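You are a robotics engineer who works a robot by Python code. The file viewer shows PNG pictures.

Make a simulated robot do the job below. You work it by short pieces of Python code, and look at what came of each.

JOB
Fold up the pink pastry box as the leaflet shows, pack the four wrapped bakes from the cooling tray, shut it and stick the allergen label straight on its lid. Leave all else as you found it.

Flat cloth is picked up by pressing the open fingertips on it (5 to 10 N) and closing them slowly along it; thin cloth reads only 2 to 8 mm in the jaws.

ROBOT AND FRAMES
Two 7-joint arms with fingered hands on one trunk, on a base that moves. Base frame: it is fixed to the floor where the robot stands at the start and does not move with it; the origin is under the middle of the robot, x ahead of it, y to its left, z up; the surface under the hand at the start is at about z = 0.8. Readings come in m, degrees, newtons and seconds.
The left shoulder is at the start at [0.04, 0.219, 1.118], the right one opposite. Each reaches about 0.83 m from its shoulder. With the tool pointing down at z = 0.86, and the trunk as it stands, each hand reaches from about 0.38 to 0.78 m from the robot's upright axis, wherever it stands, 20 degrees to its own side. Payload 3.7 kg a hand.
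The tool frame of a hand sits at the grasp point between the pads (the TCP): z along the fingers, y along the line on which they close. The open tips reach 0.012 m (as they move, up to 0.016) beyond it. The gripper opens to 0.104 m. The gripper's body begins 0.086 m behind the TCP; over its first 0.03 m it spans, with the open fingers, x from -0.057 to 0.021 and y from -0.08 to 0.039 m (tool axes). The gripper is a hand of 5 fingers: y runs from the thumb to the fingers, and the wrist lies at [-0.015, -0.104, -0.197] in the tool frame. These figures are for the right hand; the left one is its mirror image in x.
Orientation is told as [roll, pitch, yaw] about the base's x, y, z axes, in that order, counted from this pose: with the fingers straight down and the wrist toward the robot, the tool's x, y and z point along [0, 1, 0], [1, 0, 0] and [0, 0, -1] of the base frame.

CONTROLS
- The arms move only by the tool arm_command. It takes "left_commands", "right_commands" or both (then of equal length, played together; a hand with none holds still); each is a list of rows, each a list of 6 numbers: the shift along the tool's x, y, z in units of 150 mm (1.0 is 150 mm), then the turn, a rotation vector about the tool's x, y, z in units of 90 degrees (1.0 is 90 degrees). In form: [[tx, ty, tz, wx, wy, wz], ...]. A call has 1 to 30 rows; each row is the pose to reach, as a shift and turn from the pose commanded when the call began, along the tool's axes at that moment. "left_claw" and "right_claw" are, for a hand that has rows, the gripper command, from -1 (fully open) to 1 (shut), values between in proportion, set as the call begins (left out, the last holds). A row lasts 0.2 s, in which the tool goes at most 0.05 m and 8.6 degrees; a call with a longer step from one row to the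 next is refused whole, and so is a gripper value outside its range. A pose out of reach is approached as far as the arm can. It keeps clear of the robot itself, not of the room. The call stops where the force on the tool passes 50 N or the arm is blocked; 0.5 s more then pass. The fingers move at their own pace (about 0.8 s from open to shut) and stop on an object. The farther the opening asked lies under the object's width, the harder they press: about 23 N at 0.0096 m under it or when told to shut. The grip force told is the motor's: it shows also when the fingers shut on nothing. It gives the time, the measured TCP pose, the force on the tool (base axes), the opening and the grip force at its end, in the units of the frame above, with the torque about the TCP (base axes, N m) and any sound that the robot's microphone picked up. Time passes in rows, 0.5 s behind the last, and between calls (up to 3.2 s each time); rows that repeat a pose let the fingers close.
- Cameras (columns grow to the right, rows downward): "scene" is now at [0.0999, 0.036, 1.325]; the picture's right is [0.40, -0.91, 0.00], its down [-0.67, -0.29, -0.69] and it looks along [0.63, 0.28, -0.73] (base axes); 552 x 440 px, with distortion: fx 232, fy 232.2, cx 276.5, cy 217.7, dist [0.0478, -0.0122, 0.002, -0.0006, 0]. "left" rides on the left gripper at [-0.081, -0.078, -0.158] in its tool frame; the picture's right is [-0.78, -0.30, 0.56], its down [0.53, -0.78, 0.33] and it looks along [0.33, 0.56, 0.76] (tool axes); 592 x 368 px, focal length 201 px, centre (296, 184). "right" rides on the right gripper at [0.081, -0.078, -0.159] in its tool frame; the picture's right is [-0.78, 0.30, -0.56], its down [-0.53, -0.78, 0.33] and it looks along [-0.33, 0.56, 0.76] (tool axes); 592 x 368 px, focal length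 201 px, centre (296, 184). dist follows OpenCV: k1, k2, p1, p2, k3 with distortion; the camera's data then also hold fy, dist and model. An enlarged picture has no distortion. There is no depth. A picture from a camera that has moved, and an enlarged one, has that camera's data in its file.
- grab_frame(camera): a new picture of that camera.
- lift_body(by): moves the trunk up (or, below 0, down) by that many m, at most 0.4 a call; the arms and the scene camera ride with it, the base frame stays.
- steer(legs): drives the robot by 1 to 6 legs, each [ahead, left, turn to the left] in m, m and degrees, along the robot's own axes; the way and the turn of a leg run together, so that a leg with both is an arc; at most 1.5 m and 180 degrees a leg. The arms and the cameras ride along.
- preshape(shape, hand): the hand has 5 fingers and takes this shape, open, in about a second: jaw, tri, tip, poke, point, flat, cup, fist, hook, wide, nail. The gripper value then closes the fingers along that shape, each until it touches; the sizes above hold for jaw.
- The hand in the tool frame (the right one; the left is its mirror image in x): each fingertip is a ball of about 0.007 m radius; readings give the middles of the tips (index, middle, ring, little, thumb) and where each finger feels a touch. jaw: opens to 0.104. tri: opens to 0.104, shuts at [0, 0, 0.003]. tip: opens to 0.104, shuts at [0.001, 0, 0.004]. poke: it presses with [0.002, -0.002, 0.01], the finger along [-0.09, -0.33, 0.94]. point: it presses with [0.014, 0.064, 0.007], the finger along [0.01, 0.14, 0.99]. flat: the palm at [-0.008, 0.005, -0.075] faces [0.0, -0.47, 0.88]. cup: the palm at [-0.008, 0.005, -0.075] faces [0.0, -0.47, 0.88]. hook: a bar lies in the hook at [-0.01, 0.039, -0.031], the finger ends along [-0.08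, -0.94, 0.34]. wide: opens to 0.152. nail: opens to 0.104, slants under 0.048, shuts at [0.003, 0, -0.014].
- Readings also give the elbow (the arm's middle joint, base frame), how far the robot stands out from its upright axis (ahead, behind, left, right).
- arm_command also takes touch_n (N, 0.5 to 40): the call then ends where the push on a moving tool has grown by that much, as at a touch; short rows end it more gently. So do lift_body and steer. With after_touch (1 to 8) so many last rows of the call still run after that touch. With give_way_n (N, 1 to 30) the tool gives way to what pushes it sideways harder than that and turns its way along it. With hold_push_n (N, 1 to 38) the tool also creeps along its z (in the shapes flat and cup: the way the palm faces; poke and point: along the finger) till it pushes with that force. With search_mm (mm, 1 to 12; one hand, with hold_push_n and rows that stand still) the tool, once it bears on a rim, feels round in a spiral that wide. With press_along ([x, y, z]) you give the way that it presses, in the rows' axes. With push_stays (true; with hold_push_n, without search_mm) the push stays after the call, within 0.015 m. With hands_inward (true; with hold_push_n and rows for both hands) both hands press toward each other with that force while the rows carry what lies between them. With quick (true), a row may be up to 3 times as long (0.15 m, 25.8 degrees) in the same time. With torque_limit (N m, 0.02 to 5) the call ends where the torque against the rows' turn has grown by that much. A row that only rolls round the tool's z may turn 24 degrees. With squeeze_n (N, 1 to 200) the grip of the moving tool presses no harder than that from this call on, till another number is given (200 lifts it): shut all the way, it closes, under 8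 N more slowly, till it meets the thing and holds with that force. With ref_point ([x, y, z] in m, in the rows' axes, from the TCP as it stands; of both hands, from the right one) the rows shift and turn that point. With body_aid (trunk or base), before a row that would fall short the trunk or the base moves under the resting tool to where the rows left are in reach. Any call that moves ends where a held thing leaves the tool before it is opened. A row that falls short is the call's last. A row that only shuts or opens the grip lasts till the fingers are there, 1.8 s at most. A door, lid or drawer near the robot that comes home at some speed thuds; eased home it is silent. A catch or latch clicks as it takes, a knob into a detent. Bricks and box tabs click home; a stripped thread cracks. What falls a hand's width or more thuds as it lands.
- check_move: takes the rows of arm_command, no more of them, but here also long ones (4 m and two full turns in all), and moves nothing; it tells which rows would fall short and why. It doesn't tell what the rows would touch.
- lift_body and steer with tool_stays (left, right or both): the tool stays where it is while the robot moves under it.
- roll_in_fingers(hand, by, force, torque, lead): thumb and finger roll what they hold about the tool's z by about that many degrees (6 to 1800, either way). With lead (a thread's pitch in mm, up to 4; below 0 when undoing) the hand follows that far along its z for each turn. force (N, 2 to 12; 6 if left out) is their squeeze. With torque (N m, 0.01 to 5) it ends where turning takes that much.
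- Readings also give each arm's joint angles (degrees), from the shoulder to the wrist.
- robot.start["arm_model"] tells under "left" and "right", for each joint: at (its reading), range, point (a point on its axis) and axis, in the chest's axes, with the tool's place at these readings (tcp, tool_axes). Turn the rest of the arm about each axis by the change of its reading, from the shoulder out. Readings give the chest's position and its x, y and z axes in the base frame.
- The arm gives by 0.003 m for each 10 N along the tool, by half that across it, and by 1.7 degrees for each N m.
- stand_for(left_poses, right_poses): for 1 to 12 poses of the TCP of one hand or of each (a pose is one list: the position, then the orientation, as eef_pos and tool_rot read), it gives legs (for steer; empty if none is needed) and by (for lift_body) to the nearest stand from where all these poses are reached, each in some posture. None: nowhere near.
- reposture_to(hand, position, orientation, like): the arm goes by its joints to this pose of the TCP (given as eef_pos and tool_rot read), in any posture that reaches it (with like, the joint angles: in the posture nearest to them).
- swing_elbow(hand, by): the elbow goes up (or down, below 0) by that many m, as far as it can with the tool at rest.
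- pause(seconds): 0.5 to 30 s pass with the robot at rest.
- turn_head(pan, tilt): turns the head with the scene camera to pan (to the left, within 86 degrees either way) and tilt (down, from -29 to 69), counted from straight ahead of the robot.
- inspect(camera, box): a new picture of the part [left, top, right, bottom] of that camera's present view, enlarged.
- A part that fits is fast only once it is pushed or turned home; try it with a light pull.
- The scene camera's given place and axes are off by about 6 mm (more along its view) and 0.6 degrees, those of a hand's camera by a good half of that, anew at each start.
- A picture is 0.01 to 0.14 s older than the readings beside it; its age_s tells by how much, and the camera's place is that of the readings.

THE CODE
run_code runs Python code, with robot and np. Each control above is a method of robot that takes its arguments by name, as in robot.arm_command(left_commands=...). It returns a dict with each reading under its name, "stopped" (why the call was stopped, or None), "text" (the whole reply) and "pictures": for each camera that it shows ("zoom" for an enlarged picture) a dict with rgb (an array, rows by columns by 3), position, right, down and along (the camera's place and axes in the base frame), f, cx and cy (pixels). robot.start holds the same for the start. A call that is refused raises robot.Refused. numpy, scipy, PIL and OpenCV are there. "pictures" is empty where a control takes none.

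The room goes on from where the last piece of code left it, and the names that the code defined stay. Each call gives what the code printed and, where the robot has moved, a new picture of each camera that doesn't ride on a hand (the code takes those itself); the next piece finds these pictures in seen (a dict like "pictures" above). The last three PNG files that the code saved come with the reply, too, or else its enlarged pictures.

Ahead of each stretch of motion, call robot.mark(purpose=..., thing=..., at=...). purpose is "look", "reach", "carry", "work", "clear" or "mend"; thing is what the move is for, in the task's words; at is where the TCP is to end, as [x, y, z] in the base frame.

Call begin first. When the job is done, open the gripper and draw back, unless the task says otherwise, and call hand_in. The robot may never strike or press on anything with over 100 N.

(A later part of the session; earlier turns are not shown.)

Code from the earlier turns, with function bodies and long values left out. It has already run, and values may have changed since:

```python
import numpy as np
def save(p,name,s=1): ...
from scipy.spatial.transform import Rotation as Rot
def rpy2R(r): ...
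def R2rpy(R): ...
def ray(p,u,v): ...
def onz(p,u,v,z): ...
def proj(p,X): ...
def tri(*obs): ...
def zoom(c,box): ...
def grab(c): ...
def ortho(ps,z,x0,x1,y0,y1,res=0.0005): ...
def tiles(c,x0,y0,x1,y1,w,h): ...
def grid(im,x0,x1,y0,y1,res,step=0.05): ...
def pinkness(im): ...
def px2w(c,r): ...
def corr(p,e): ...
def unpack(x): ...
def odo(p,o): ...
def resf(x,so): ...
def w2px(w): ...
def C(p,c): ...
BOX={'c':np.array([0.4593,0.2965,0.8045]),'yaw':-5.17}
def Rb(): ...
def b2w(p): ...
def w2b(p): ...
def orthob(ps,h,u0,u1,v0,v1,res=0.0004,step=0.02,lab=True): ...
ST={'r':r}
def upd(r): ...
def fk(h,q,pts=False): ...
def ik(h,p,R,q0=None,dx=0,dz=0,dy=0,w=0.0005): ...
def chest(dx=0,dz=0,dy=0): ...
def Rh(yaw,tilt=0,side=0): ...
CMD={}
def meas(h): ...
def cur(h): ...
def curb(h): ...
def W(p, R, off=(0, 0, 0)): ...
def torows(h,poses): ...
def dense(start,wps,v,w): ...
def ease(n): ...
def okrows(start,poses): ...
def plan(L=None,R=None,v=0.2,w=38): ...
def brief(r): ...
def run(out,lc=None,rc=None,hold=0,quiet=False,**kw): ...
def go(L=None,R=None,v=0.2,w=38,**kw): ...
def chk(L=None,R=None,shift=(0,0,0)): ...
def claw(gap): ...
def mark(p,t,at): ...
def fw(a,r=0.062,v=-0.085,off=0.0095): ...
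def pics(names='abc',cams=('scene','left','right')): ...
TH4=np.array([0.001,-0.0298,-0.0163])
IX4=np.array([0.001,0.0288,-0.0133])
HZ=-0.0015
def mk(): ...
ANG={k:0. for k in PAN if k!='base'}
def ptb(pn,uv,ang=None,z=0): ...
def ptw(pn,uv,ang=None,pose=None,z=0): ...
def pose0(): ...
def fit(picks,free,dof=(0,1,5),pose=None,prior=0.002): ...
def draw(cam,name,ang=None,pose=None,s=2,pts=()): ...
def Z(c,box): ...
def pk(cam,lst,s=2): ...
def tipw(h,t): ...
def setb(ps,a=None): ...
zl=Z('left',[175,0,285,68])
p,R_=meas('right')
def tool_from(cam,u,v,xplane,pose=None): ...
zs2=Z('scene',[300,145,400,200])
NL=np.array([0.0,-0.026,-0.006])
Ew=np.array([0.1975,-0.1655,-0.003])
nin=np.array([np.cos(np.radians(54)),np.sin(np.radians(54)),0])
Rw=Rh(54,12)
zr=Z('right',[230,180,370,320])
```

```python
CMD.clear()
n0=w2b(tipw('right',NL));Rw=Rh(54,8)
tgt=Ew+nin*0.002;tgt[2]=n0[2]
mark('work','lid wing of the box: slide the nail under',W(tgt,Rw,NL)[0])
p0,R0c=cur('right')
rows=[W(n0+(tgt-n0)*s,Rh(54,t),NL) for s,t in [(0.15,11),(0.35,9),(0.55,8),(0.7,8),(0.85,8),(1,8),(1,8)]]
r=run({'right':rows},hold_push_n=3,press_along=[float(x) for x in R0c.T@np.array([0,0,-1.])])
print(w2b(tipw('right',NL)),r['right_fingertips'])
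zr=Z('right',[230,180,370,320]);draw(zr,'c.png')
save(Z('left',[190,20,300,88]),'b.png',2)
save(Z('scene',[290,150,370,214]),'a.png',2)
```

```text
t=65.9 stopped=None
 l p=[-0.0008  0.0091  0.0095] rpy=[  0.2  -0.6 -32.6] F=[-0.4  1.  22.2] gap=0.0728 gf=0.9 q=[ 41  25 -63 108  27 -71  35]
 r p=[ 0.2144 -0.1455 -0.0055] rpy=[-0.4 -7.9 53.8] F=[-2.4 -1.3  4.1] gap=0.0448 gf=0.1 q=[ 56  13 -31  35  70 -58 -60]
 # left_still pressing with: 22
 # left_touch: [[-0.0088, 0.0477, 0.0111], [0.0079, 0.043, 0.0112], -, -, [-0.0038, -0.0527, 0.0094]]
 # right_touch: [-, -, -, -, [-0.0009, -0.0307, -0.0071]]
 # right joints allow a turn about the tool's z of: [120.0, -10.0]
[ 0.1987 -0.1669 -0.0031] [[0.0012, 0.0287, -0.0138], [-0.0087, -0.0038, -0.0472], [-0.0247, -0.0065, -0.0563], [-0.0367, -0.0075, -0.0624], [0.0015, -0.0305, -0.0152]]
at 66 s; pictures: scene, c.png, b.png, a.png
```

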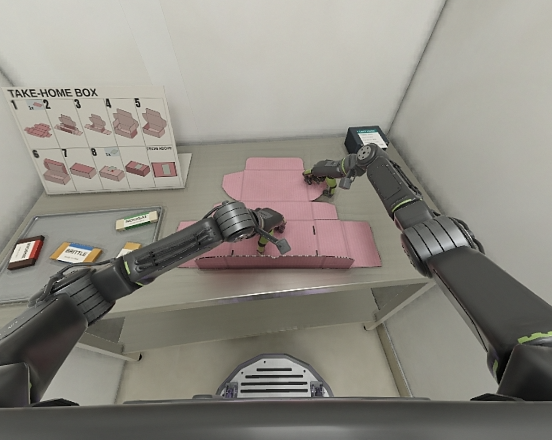

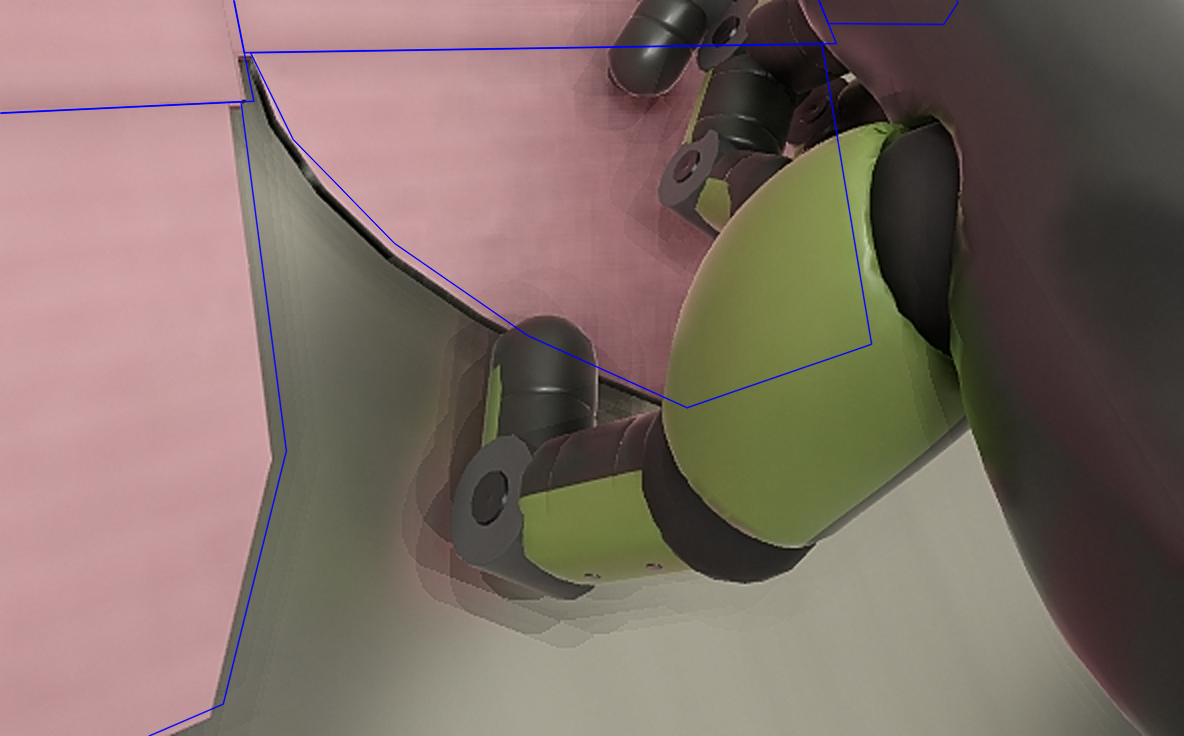

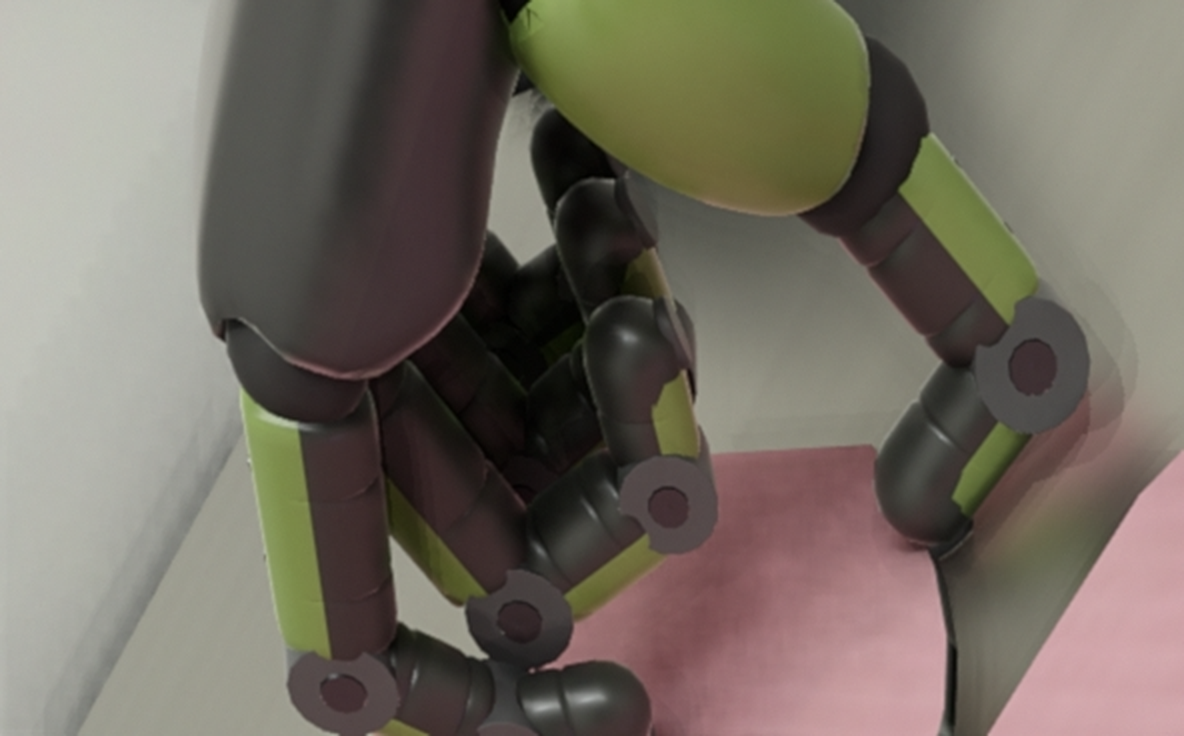

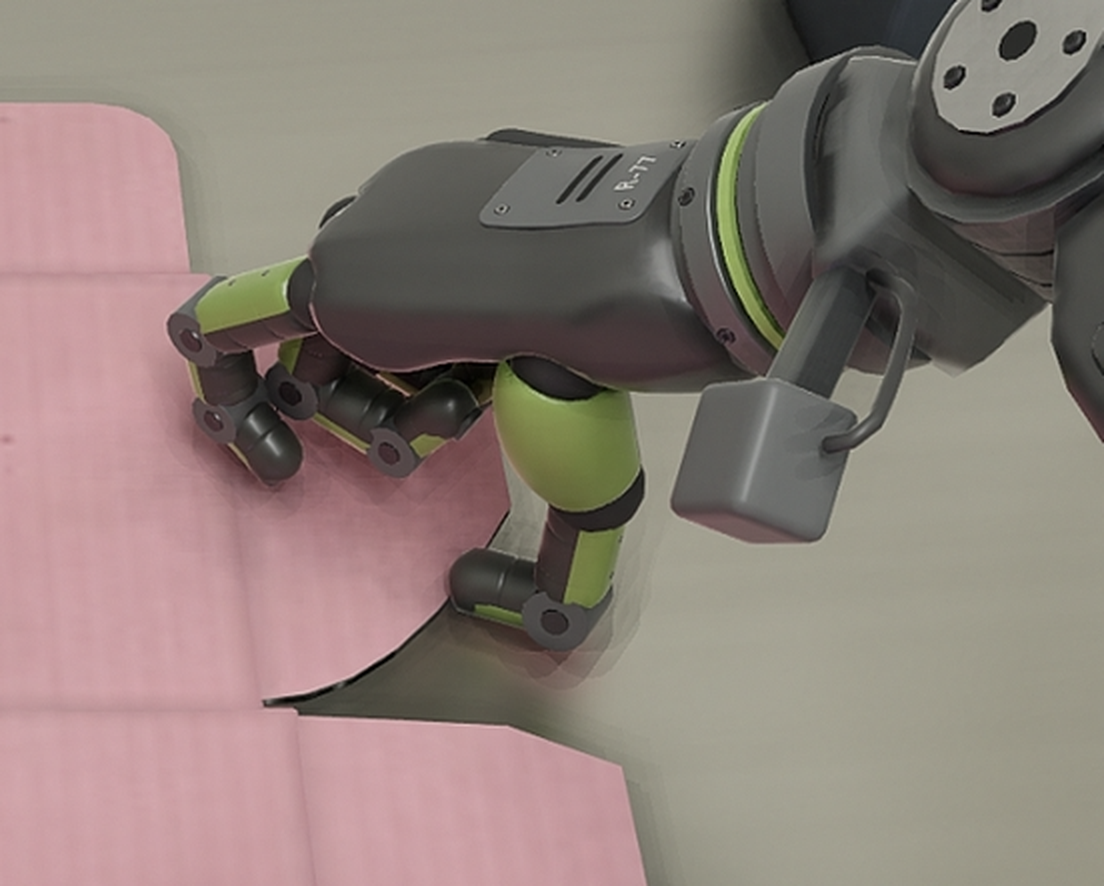

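```python
CMD.clear()
n0=w2b(tipw('right',NL));n0[2]=-0.0035
def RB(th): return Rot.from_euler('y',-th,degrees=True).as_matrix()
HB=np.array([0.079,0,HZ])
def lidpt(p,th): return RB(th)@(np.array(p)-HB)+HB
def lift(th,extra,tilt,thr=None,yaw=54):
    return W(lidpt(n0+nin*extra,th),RB(th if thr is None else thr)@Rh(yaw,tilt),NL)
mark('work','back wall of the box: fold up',lift(60,0.003,25,50)[0])
r=run({'right':[lift(0.2,0.0015,8),lift(1,0.002,9),lift(3,0.0022,11),lift(6,0.0025,14),lift(9,0.0025,17),lift(12,0.0025,20)]})
print(w2b(tipw('right',NL)))
a=dict(ANG);a['B']=12
zr=Z('right',[230,180,370,320]);draw(zr,'c.png',a)
save(Z('left',[190,0,300,68]),'b.png',2)
draw(Z('scene',[200,120,400,280]),'a.png',a)
```

```text
t=67.5 stopped=None
 l p=[-0.0001  0.0092  0.0095] rpy=[  0.2  -0.7 -32.5] F=[-0.5  1.3 23.5] gap=0.0730 gf=0.1 q=[ 41  25 -63 108  27 -71  35]
 r p=[ 0.2135 -0.1423  0.0259] rpy=[-11.2 -26.7  58.5] F=[ 0.  0. -1.] gap=0.0441 gf=0.0 q=[ 42  18 -22  57  80 -49 -72]
 # left_still pressing with: 22
 # left_touch: [[-0.0089, 0.0479, 0.0106], [0.0077, 0.0433, 0.011], -, -, [-0.0021, -0.0536, 0.0103]]
 # right joints allow a turn about the tool's z of: [80.0, -40.0]
[ 0.199  -0.1638  0.0195]
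at 68 s; pictures: scene, c.png, b.png, a.png
```

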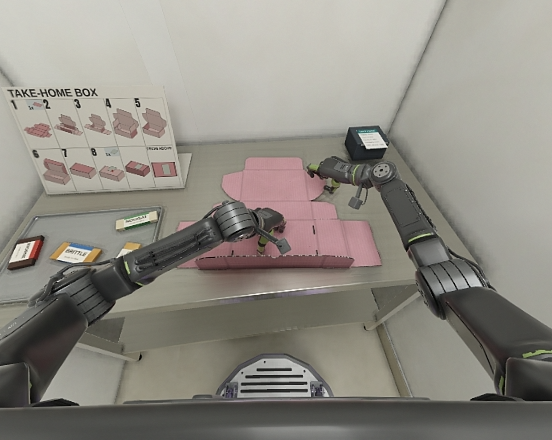

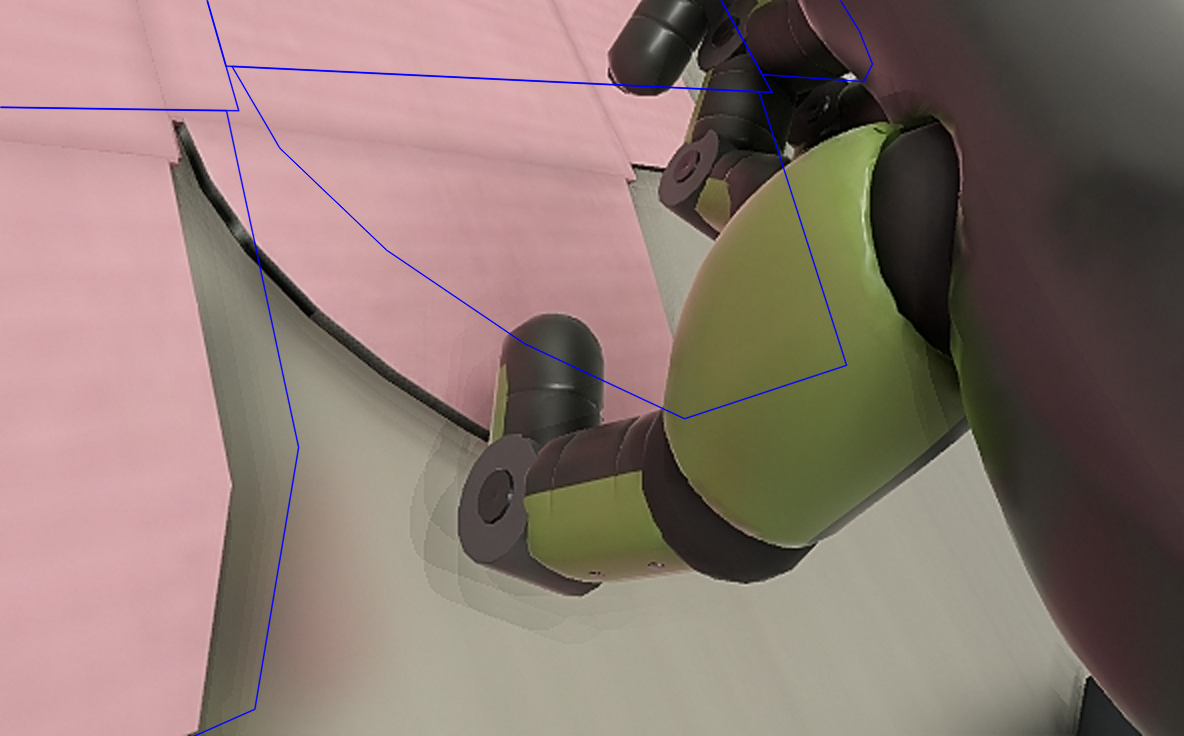

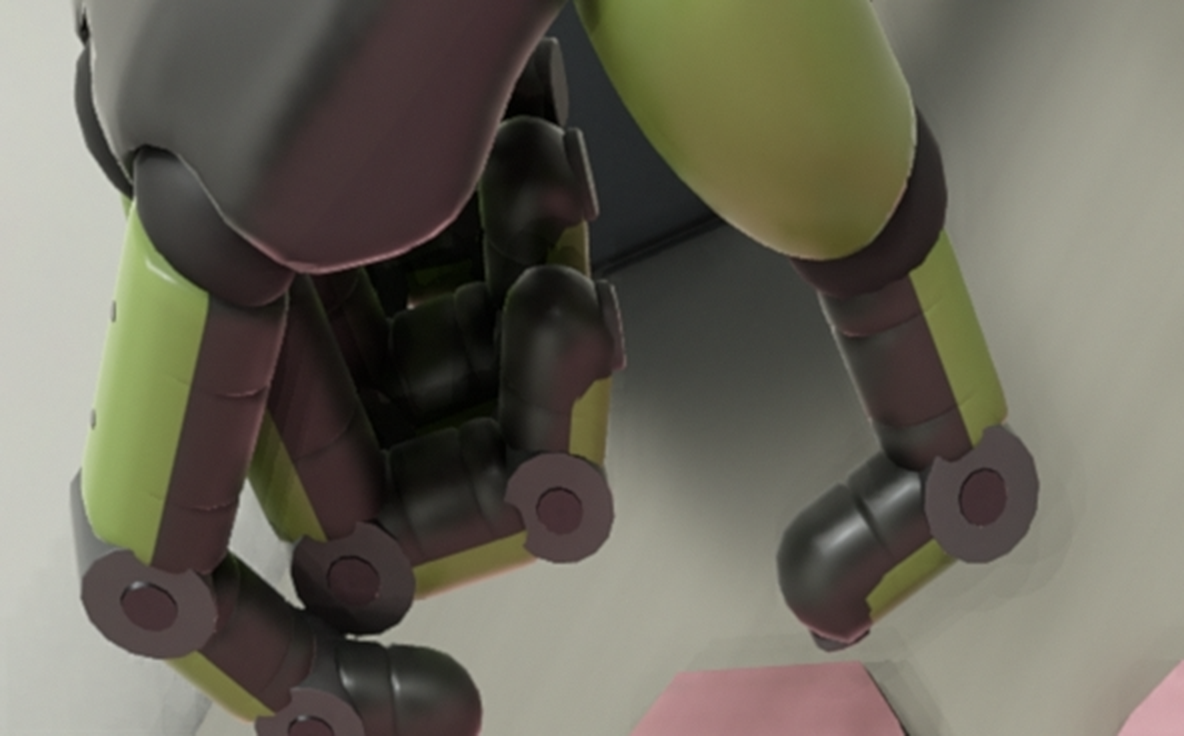

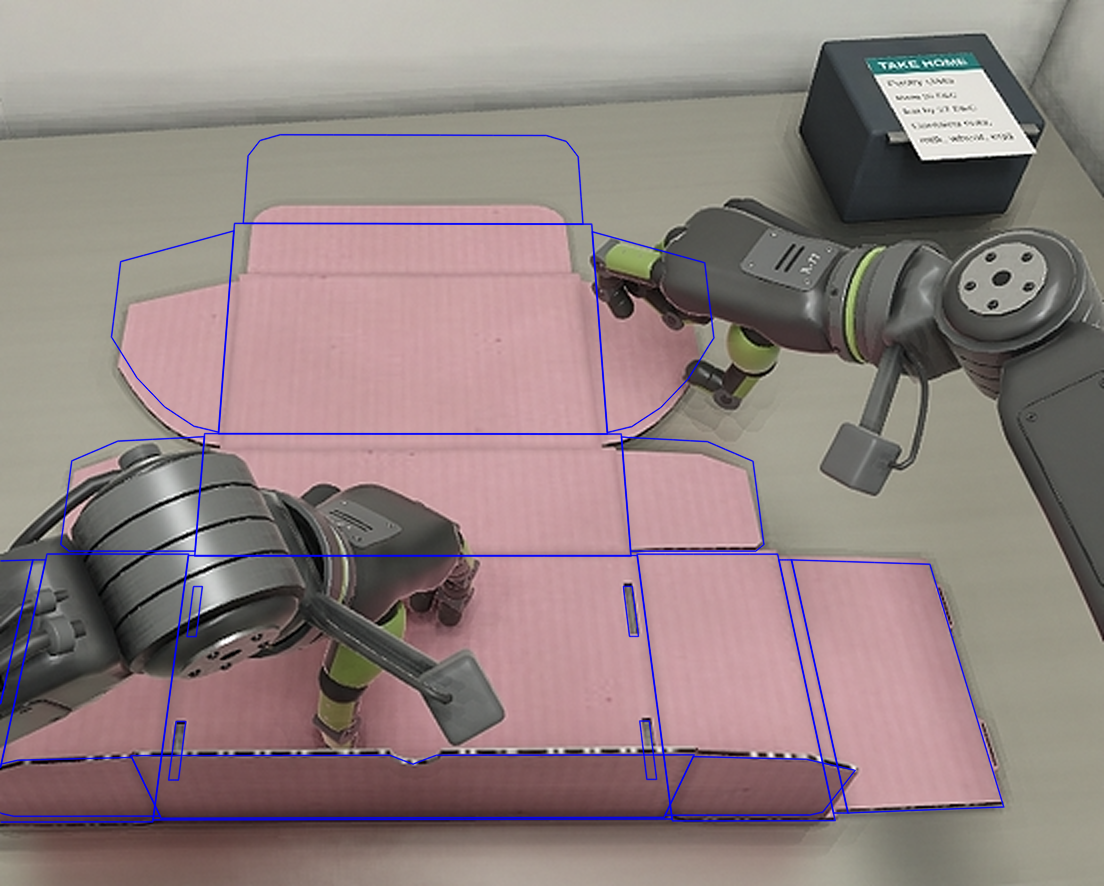

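```python
CMD.clear()
mark('mend','lid wing of the box: slide the nail under',W(Ew,Rw,NL)[0])
Rw=Rh(54,8)
r=go(R=[W(Ew-nin*0.007+[0,0,0.010],Rh(54,12),NL),W(Ew-nin*0.006+[0,0,0.0005],Rw,NL)],v=0.06,quiet=True)
CMD.clear()
n1=w2b(tipw('right',NL));print(n1)
tgt=Ew+nin*0.0055;tgt[2]=n1[2]-0.001
p0,R0c=cur('right')
rows=[W(n1+[0,0,-0.001]+(tgt-n1)*s*np.array([1,1,0]),Rw,NL) for s in [0,0.2,0.4,0.55,0.7,0.85,1,1]]
r=run({'right':rows},hold_push_n=3,press_along=[float(x) for x in R0c.T@np.array([0,0,-1.])])
print(w2b(tipw('right',NL)),r['right_fingertips'])
zr=Z('right',[230,180,370,320]);draw(zr,'c.png')
save(Z('left',[245,45,305,82]),'b.png',2)
draw(Z('scene',[200,120,400,280]),'a.png')
```

```text
[ 0.1934 -0.1696 -0.001 ]
t=70.5 stopped=None
 l p=[-0.0003  0.0091  0.0095] rpy=[  0.2  -0.7 -32.5] F=[ 1.   2.7 23.1] gap=0.0730 gf=1.0 q=[ 41  25 -63 108  27 -71  35]
 r p=[ 0.215  -0.1431 -0.0057] rpy=[-0.3 -8.  54.1] F=[-1.8 -3.6  3.9] gap=0.0444 gf=0.1 q=[ 56  12 -31  34  70 -58 -61]
 # left_still pressing with: 22
 # left_touch: [[-0.009, 0.0482, 0.011], [0.0075, 0.0433, 0.0105], -, -, [-0.0031, -0.0525, 0.0102]]
 # right_touch: [-, -, -, -, [-0.0005, -0.0294, -0.0083]]
 # right joints allow a turn about the tool's z of: [120.0, 0.0]
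[ 0.1994 -0.1646 -0.0034] [[0.0012, 0.0287, -0.0138], [-0.0087, -0.0038, -0.0472], [-0.0247, -0.0065, -0.0563], [-0.0367, -0.0075, -0.0624], [0.0021, -0.0296, -0.0159]]
at 71 s; pictures: scene, c.png, b.png, a.png
```

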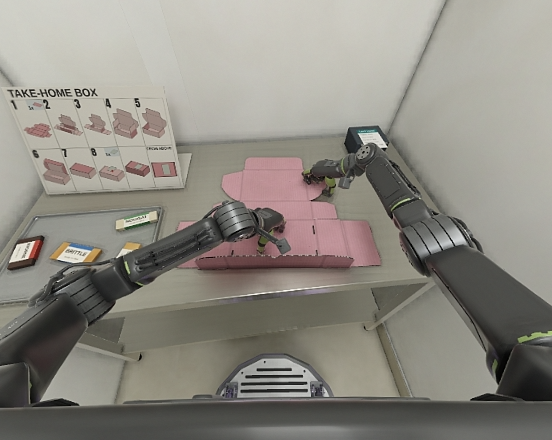

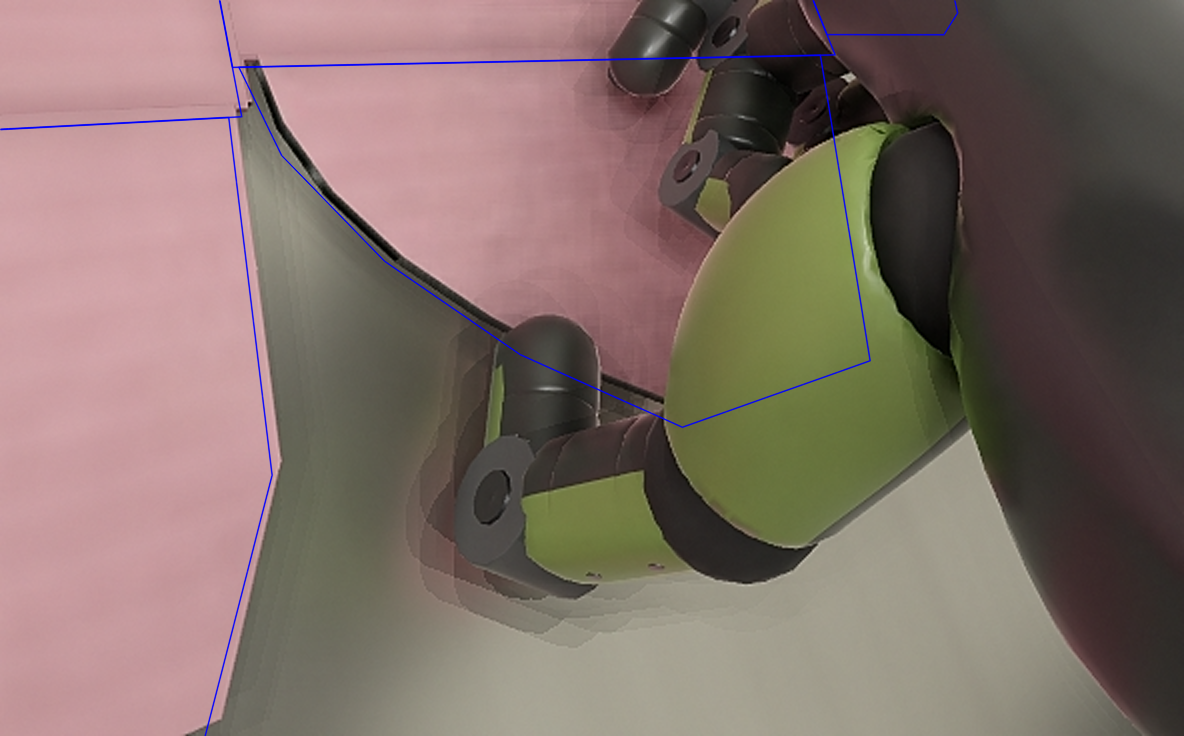

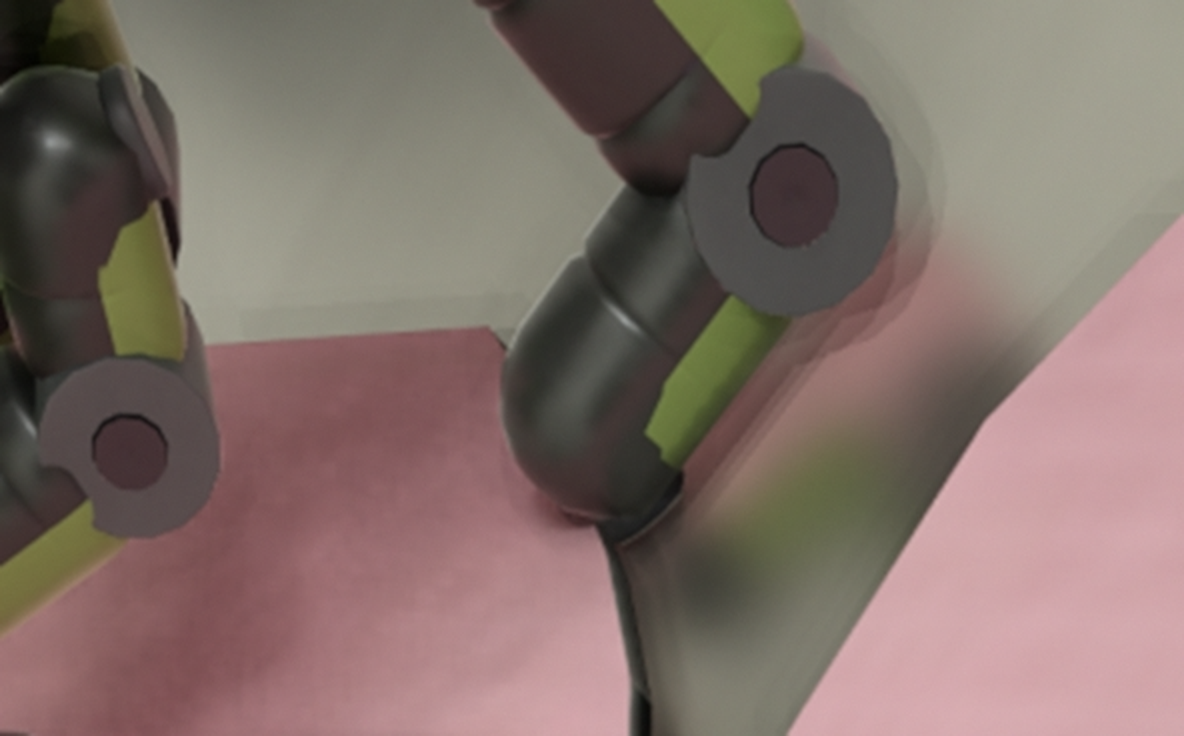

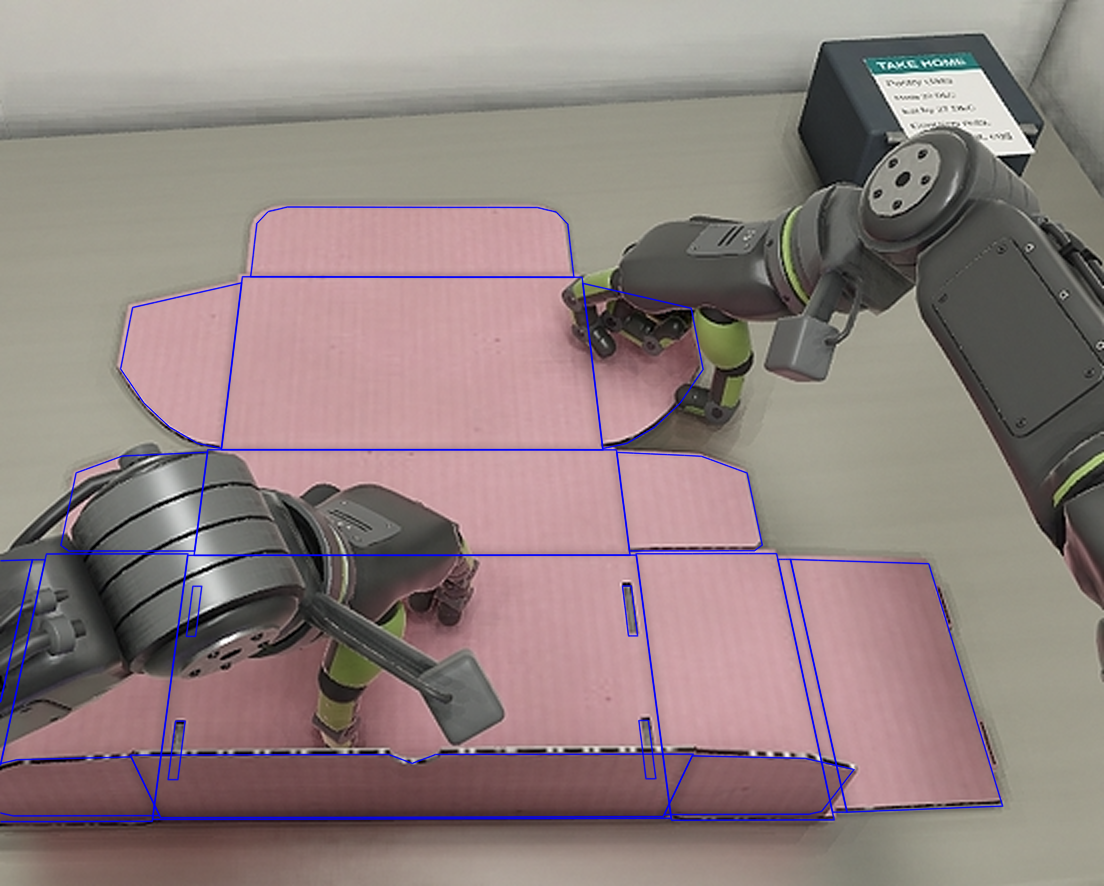

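```python
CMD.clear()
n0=w2b(tipw('right',NL));n0[2]=-0.0035
p0,R0c=cur('right')
mark('work','back wall of the box: fold up',lift(12,0.0,25)[0])
rows=[lift(0.5,0.0003,9),lift(1.2,0.0006,11),lift(2.2,0.001,14),lift(3.5,0.001,17),lift(5,0.001,20),lift(7,0.001,23),lift(9,0.001,25)]
r=run({'right':rows},hold_push_n=2.5,press_along=[float(x) for x in R0c.T@(Rb()@nin)])
print(w2b(tipw('right',NL)))
a=dict(ANG);a['B']=9
zr=Z('right',[230,180,370,320]);draw(zr,'c.png',a)
save(Z('left',[190,0,300,68]),'b.png',2)
draw(Z('scene',[200,120,400,280]),'a.png',a)
```

```text
t=72.4 stopped=None
 l p=[0.     0.0092 0.0094] rpy=[  0.2  -0.7 -32.5] F=[-0.7  1.6 23. ] gap=0.0730 gf=0.8 q=[ 41  25 -63 108  27 -71  35]
 r p=[ 0.214  -0.1413  0.022 ] rpy=[ -8.4 -30.4  57.7] F=[-0.1 -0.6  0.3] gap=0.0446 gf=0.0 q=[ 41  16 -18  52  85 -51 -78]
 # left_still pressing with: 22
 # left_touch: [[-0.0087, 0.0478, 0.0105], [0.0077, 0.0432, 0.0103], -, -, [-0.003, -0.0524, 0.0102]]
 # right joints allow a turn about the tool's z of: [80.0, -30.0]
[ 0.1997 -0.1623  0.014 ]
at 72 s; pictures: scene, c.png, b.png, a.png
```

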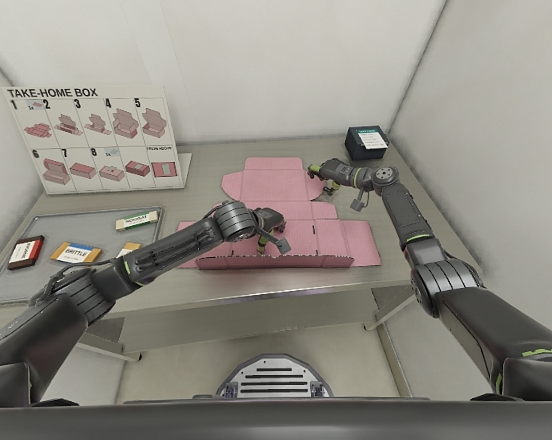

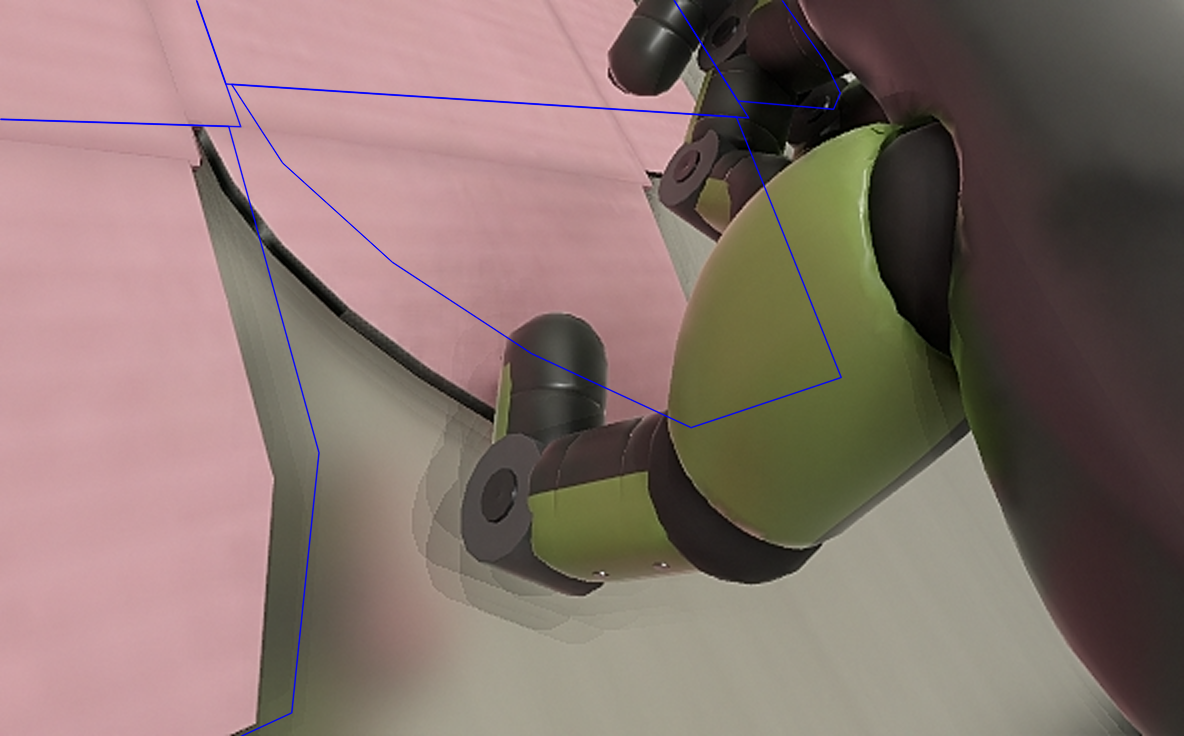

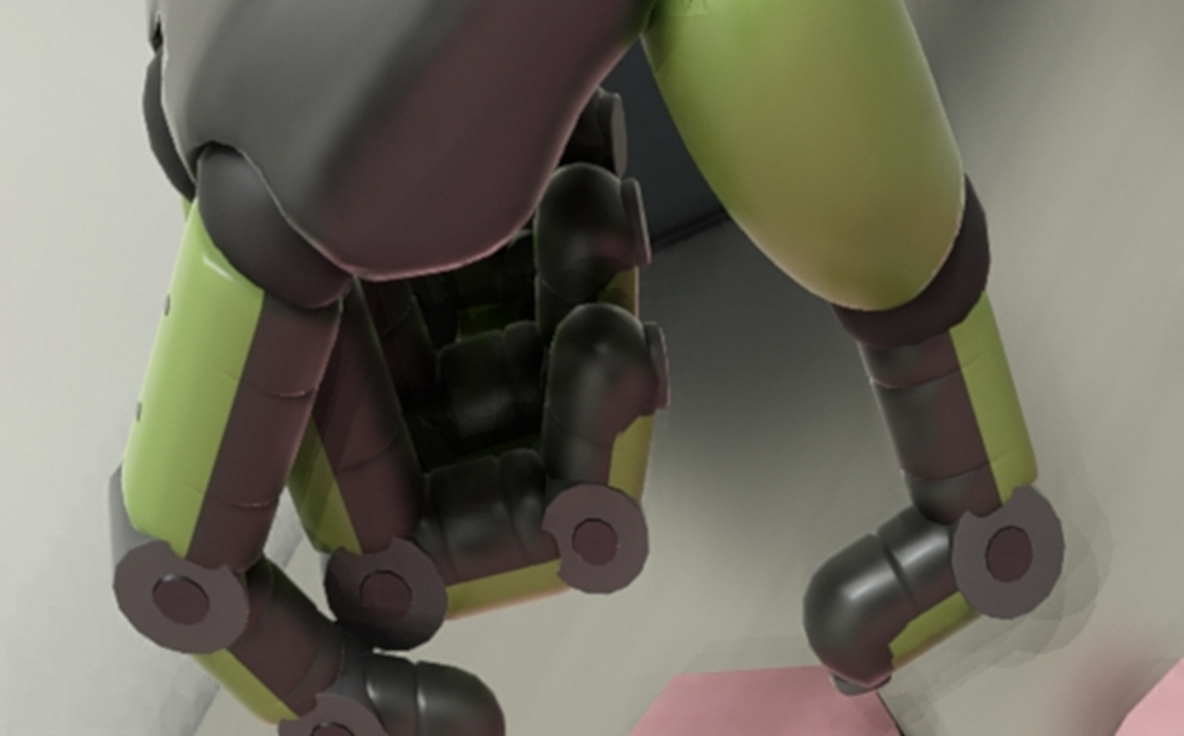

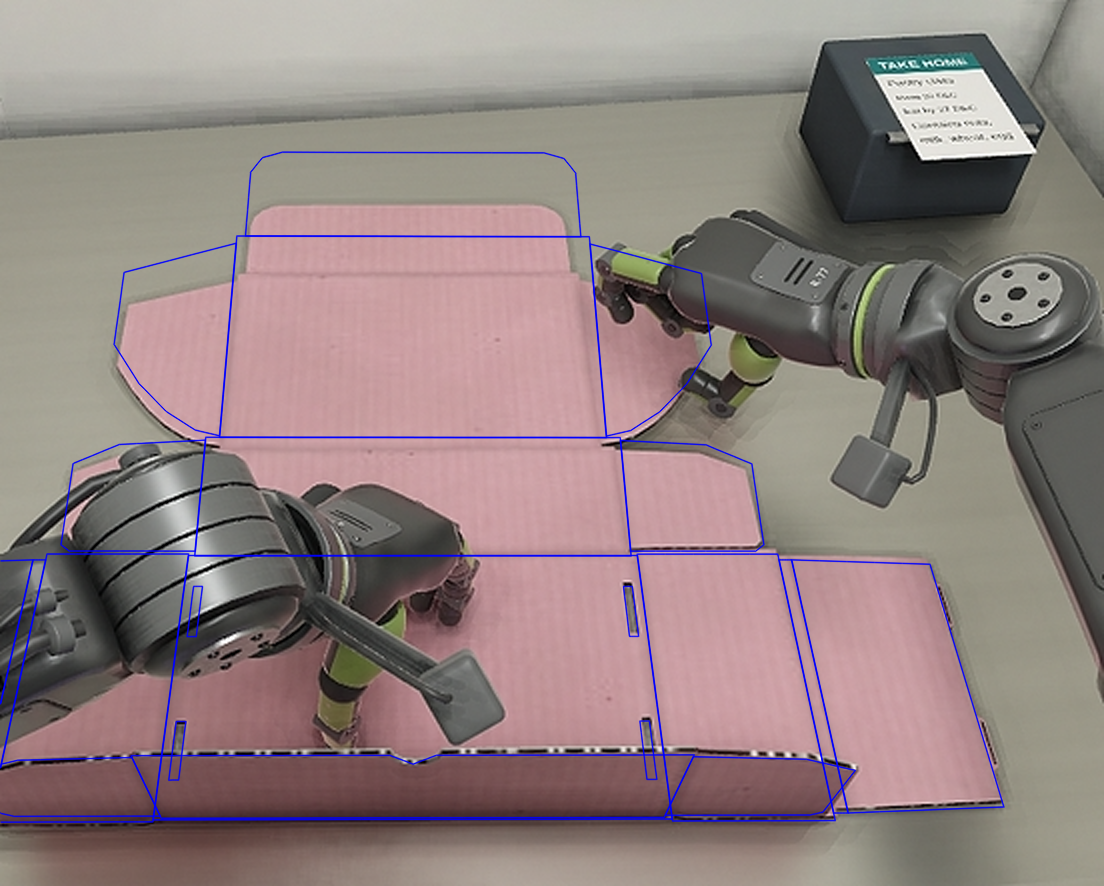

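```python
import re,ast
def sync(h):
    t=robot.check_move(**{h+'_commands':[[0,0,0,0,0,0]]})['text']
    m=re.search(r'fingertips at the last pose[^\[]*(\[\[.*?\]\])',t)
    T=np.array(ast.literal_eval(m.group(1)));p,R_=meas(h);F=np.array(ST['r'][h+'_fingertips'])
    d=T.mean(0)-(p+R_@F.mean(0))
    CMD[h]=(p+d,R_);return d
print(sync('left'),sync('right'))
mark('reach','pink pastry box: pinch the front wall',b2w([-0.084,0.035,0.056]))
pl,Rl=curb('left')
r=go(L=[W(pl+[0,0,0.03],Rh(-31)),W([-0.02,0.02,0.092],Rh(-20)),W([-0.06,0.03,0.1],Rh(-8)),W([-0.084,0.035,0.085],Rh(-1)),W([-0.085,0.035,0.054],Rh(0))],
     R=[W([0.185,-0.19,0.03],Rh(58,26),TH4),W([0.19,-0.2,0.014],Rh(60,25),TH4)],v=0.2)
CMD.clear()
r=run({'left':[cur('left')]},lc=1,squeeze_n=14)
```

```text
[-0.0033  0.0022 -0.0123] [-0.0004  0.0009  0.0006]
t=74.9 stopped=None
 l p=[-0.0823  0.0344  0.0557] rpy=[ 0.   0.8 -0.3] F=[0.4 0.8 0.1] gap=0.0744 gf=0.1 q=[  37   21  -66  128    9 -109   70]
 r p=[ 0.2085 -0.1697  0.0115] rpy=[  0.2 -24.8  60.2] F=[0.3 0.1 0. ] gap=0.0446 gf=0.0 q=[ 52  17 -19  33  87 -64 -84]
 # left joints allow a turn about the tool's z of: [260.0, -10.0]
 # right joints allow a turn about the tool's z of: [170.0, 0.0]
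t=78.4 stopped=None
 l p=[-0.082   0.0342  0.0561] rpy=[ 0.1  0.7 -0.2] F=[ 0.6 -0.9  1.1] gap=0.0048 gf=14.2 q=[  37   21  -66  128    9 -109   70]
 r p=[ 0.2086 -0.1698  0.0116] rpy=[  0.2 -25.   60.1] F=[-0.2 -0.1  1.1] gap=0.0446 gf=0.0 q=[ 52  17 -19  33  87 -64 -84]
 # left_mean force: [0.05, -0.08, -0.03]
 # left_touch: [[-0.0061, -0.0043, 0.0035], [0.0118, -0.005, 0.0032], [0.027, -0.0058, 0.0003], -, [-0.001, -0.0083, 0.0007]]
 # right_mean force: [0.18, 0.05, 0.06]
 # left joints allow a turn about the tool's z of: [260.0, -10.0]
at 78 s; pictures: scene
```

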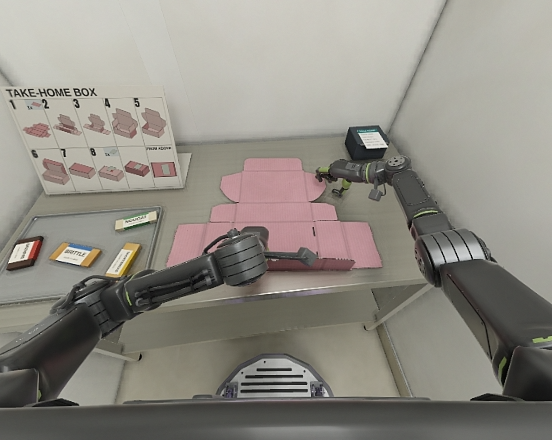

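```python
CMD.clear()
pl,Rl=curb('left');PL0=(pl.copy(),Rl.copy())
T0=np.array([0.383,0,-0.003])
def tip_(p,a): return Rot.from_euler('y',a,degrees=True).as_matrix()@(np.array(p)-T0)+T0
Lw=[W(tip_(pl,a),Rl) for a in [5,11]]
chk(L=Lw)
mark('work','pink pastry box: raise its front',Lw[-1][0])
r=go(L=Lw,R=[W([0.19,-0.2,0.018],Rh(62,35),TH4)],v=0.09)
P_=pics()
zs=Z('scene',[160,120,400,312]);save(zs,'a.png',2)
```

```text
every row is in reach
left fingertips at the last pose, as now bent (base frame): [[0.388, 0.344, 0.944], [0.386, 0.361, 0.944], [0.384, 0.377, 0.947], [0.422, 0.397, 0.958], [0.374, 0.347, 0.946]]
t=80.0 stopped=None
 l p=[-0.0641  0.0327  0.1411] rpy=[-0.   0.9 -0.3] F=[-0.3 -0.2 -0.6] gap=0.0003 gf=14.3 q=[  58   21  -67  130   31 -115   80]
 r p=[ 0.2059 -0.1723  0.0217] rpy=[ -0.2 -35.   62.3] F=[-1.4 -0.   0.3] gap=0.0446 gf=0.0 q=[ 52  16 -12  26  95 -69 -96]
 # left_touch: [[-0.0057, -0.0055, 0.0021], [0.0105, -0.0056, 0.0037], [0.0282, -0.0057, 0.0002], -, [-0.0005, -0.0083, 0.0024]]
 # left joints allow a turn about the tool's z of: [260.0, -70.0]
 # right joints allow a turn about the tool's z of: [180.0, 0.0]
at 80 s; pictures: scene, b.png, c.png, a.png
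```

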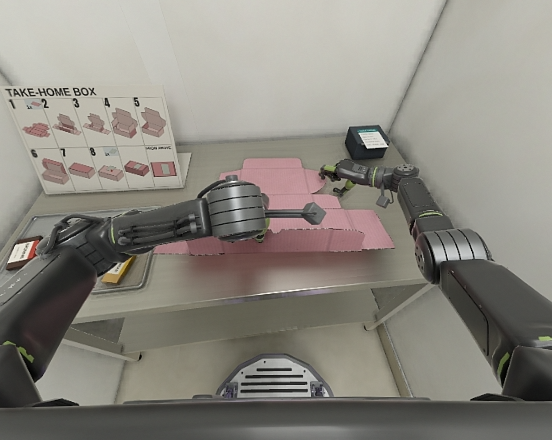

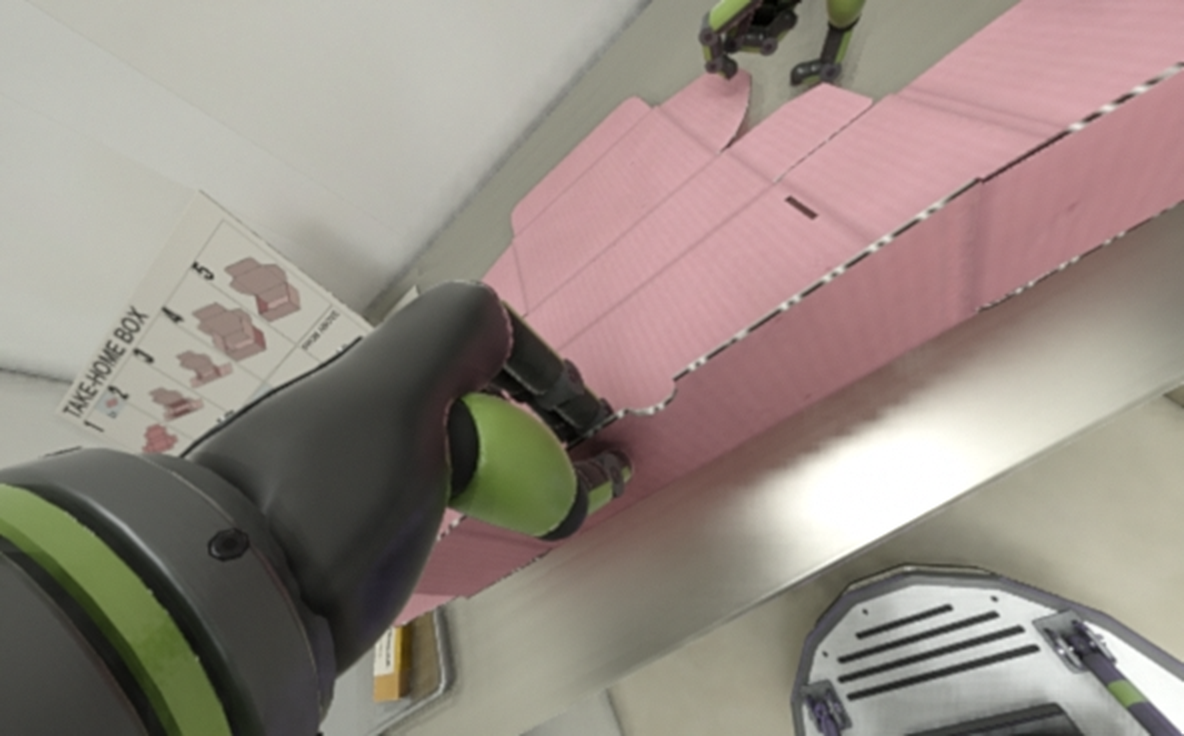

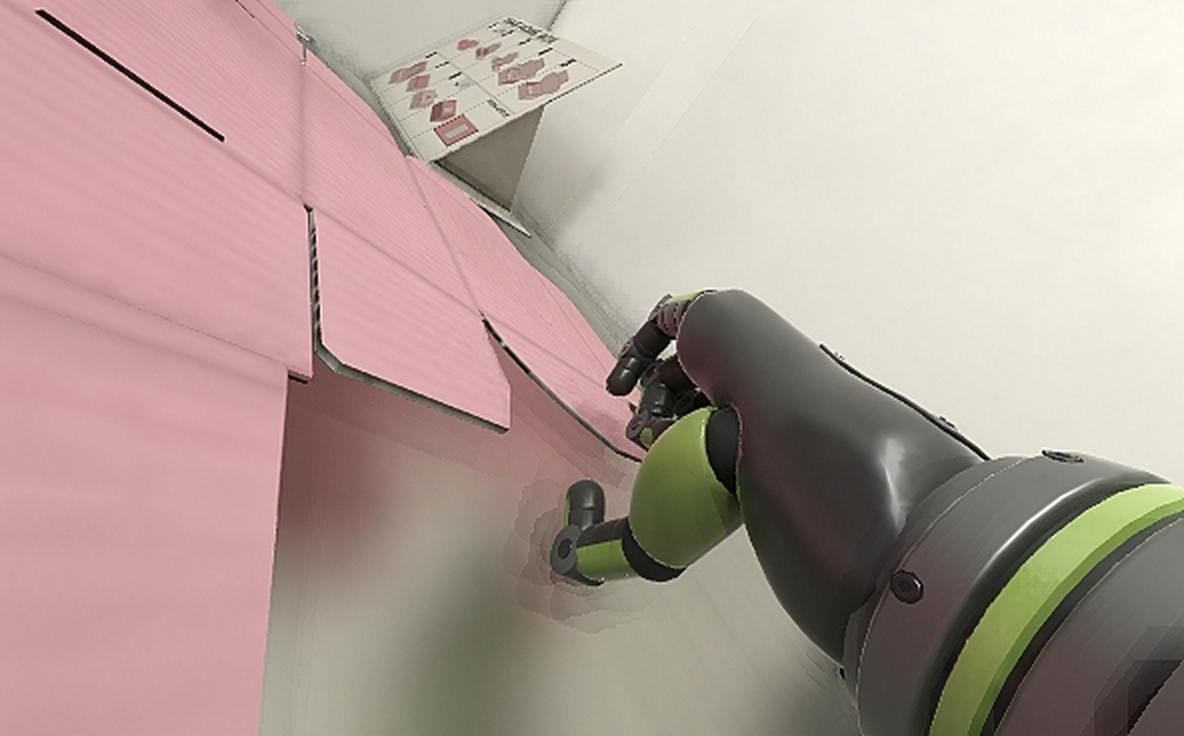

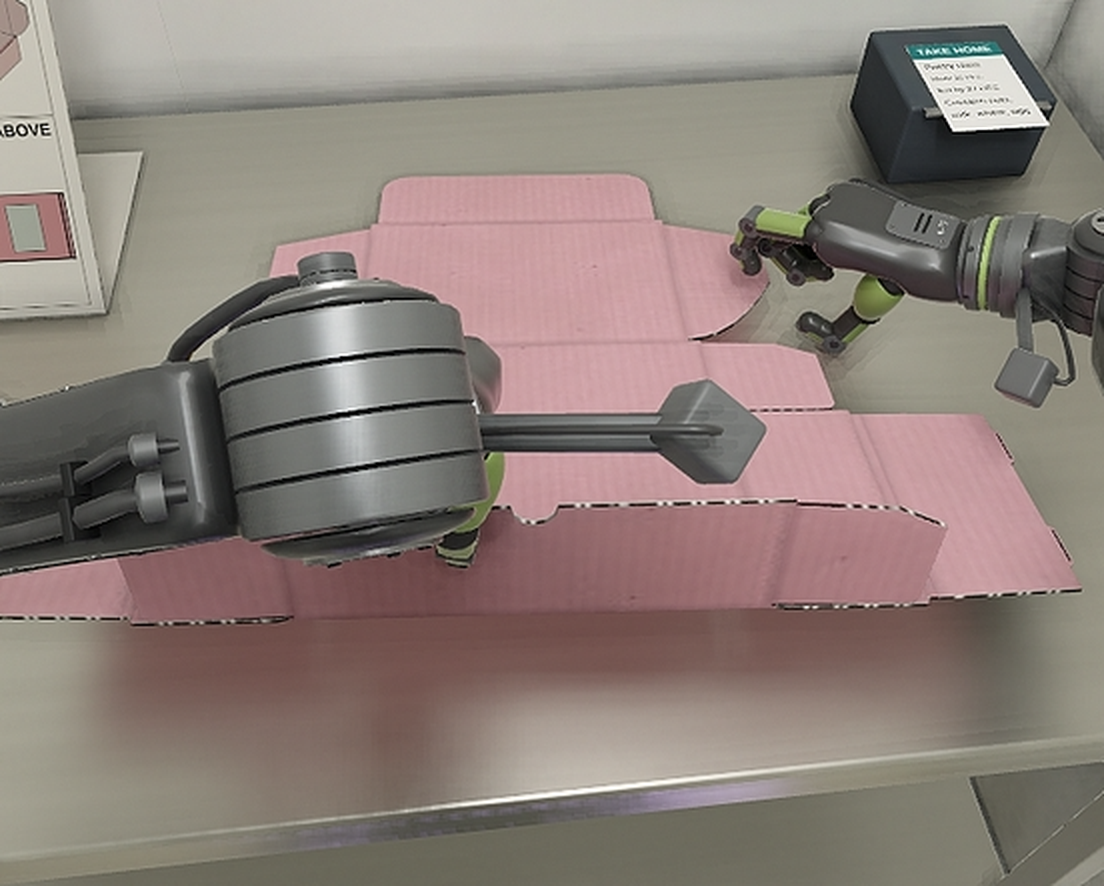

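```python
picks=pk(zs,[(662,222,'lid',(.31,-.1125)),(372,226,'lid',(.31,.1125)),(276,246,'wL',(.28,.181)),(1081,589,'iR',(-.073,-.285)),(984,415,'iR',(.073,-.285)),(813,354,'eBR',(.139,-.195)),(690,339,'lid',(.157,-.1125)),(290,616,'base',(-.08,.1205)),(775,605,'base',(-.08,-.1205))])
picks+=pk(P_['l'],[(788,199,'base',(.058,-.1166)),(815,216,'base',(.0255,-.1166)),(825,83,'eBR',(.139,-.195)),(749,75,'wR',(.224,-.181))])
picks+=pk(P_['r'],[(40,11,'base',(.0255,-.1166)),(223,138,'base',(.058,-.1166)),(509,428,'eBR',(.139,-.195)),(484,316,'lid',(.157,-.1125)),(311,376,'oR',(.08,-.202))])
ps,a=fit(picks,['B','lid','oR'],dof=range(6),pose=[BOX['c'][0],BOX['c'][1],0.87,0,10,7],prior=0.3)
for uv in [(.195,-.163),(.21,-.173),(.224,-.181),(.21,-.15)]: print(uv,w2b(ptw('wR',uv,a,ps)))
print(w2b(tipw('right',TH4)),w2b(tipw('right',IX4)))
draw(P_['r'],'c.png',a,ps)
```

```text
pose [ 0.4536  0.3212  0.8744  0.589  12.9466  8.6898] {'B': 2.3, 'lid': 0.9, 'oR': 0.2} res mm [0.7 1.2 0.7 1.9 0.8 2.2 1.7 1.2 2.  1.4 1.3 0.5 2.2 1.  1.3 1.8 3.1 0.9]
(0.195, -0.163) [ 0.1929 -0.1592  0.0308]
(0.21, -0.173) [ 0.2079 -0.1688  0.0282]
(0.224, -0.181) [ 0.2219 -0.1764  0.0257]
(0.21, -0.15) [ 0.2073 -0.1458  0.0284]
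[ 0.1893 -0.2017  0.018 ] [ 0.2124 -0.1577  0.0491]
at 80 s; pictures: c.png
```

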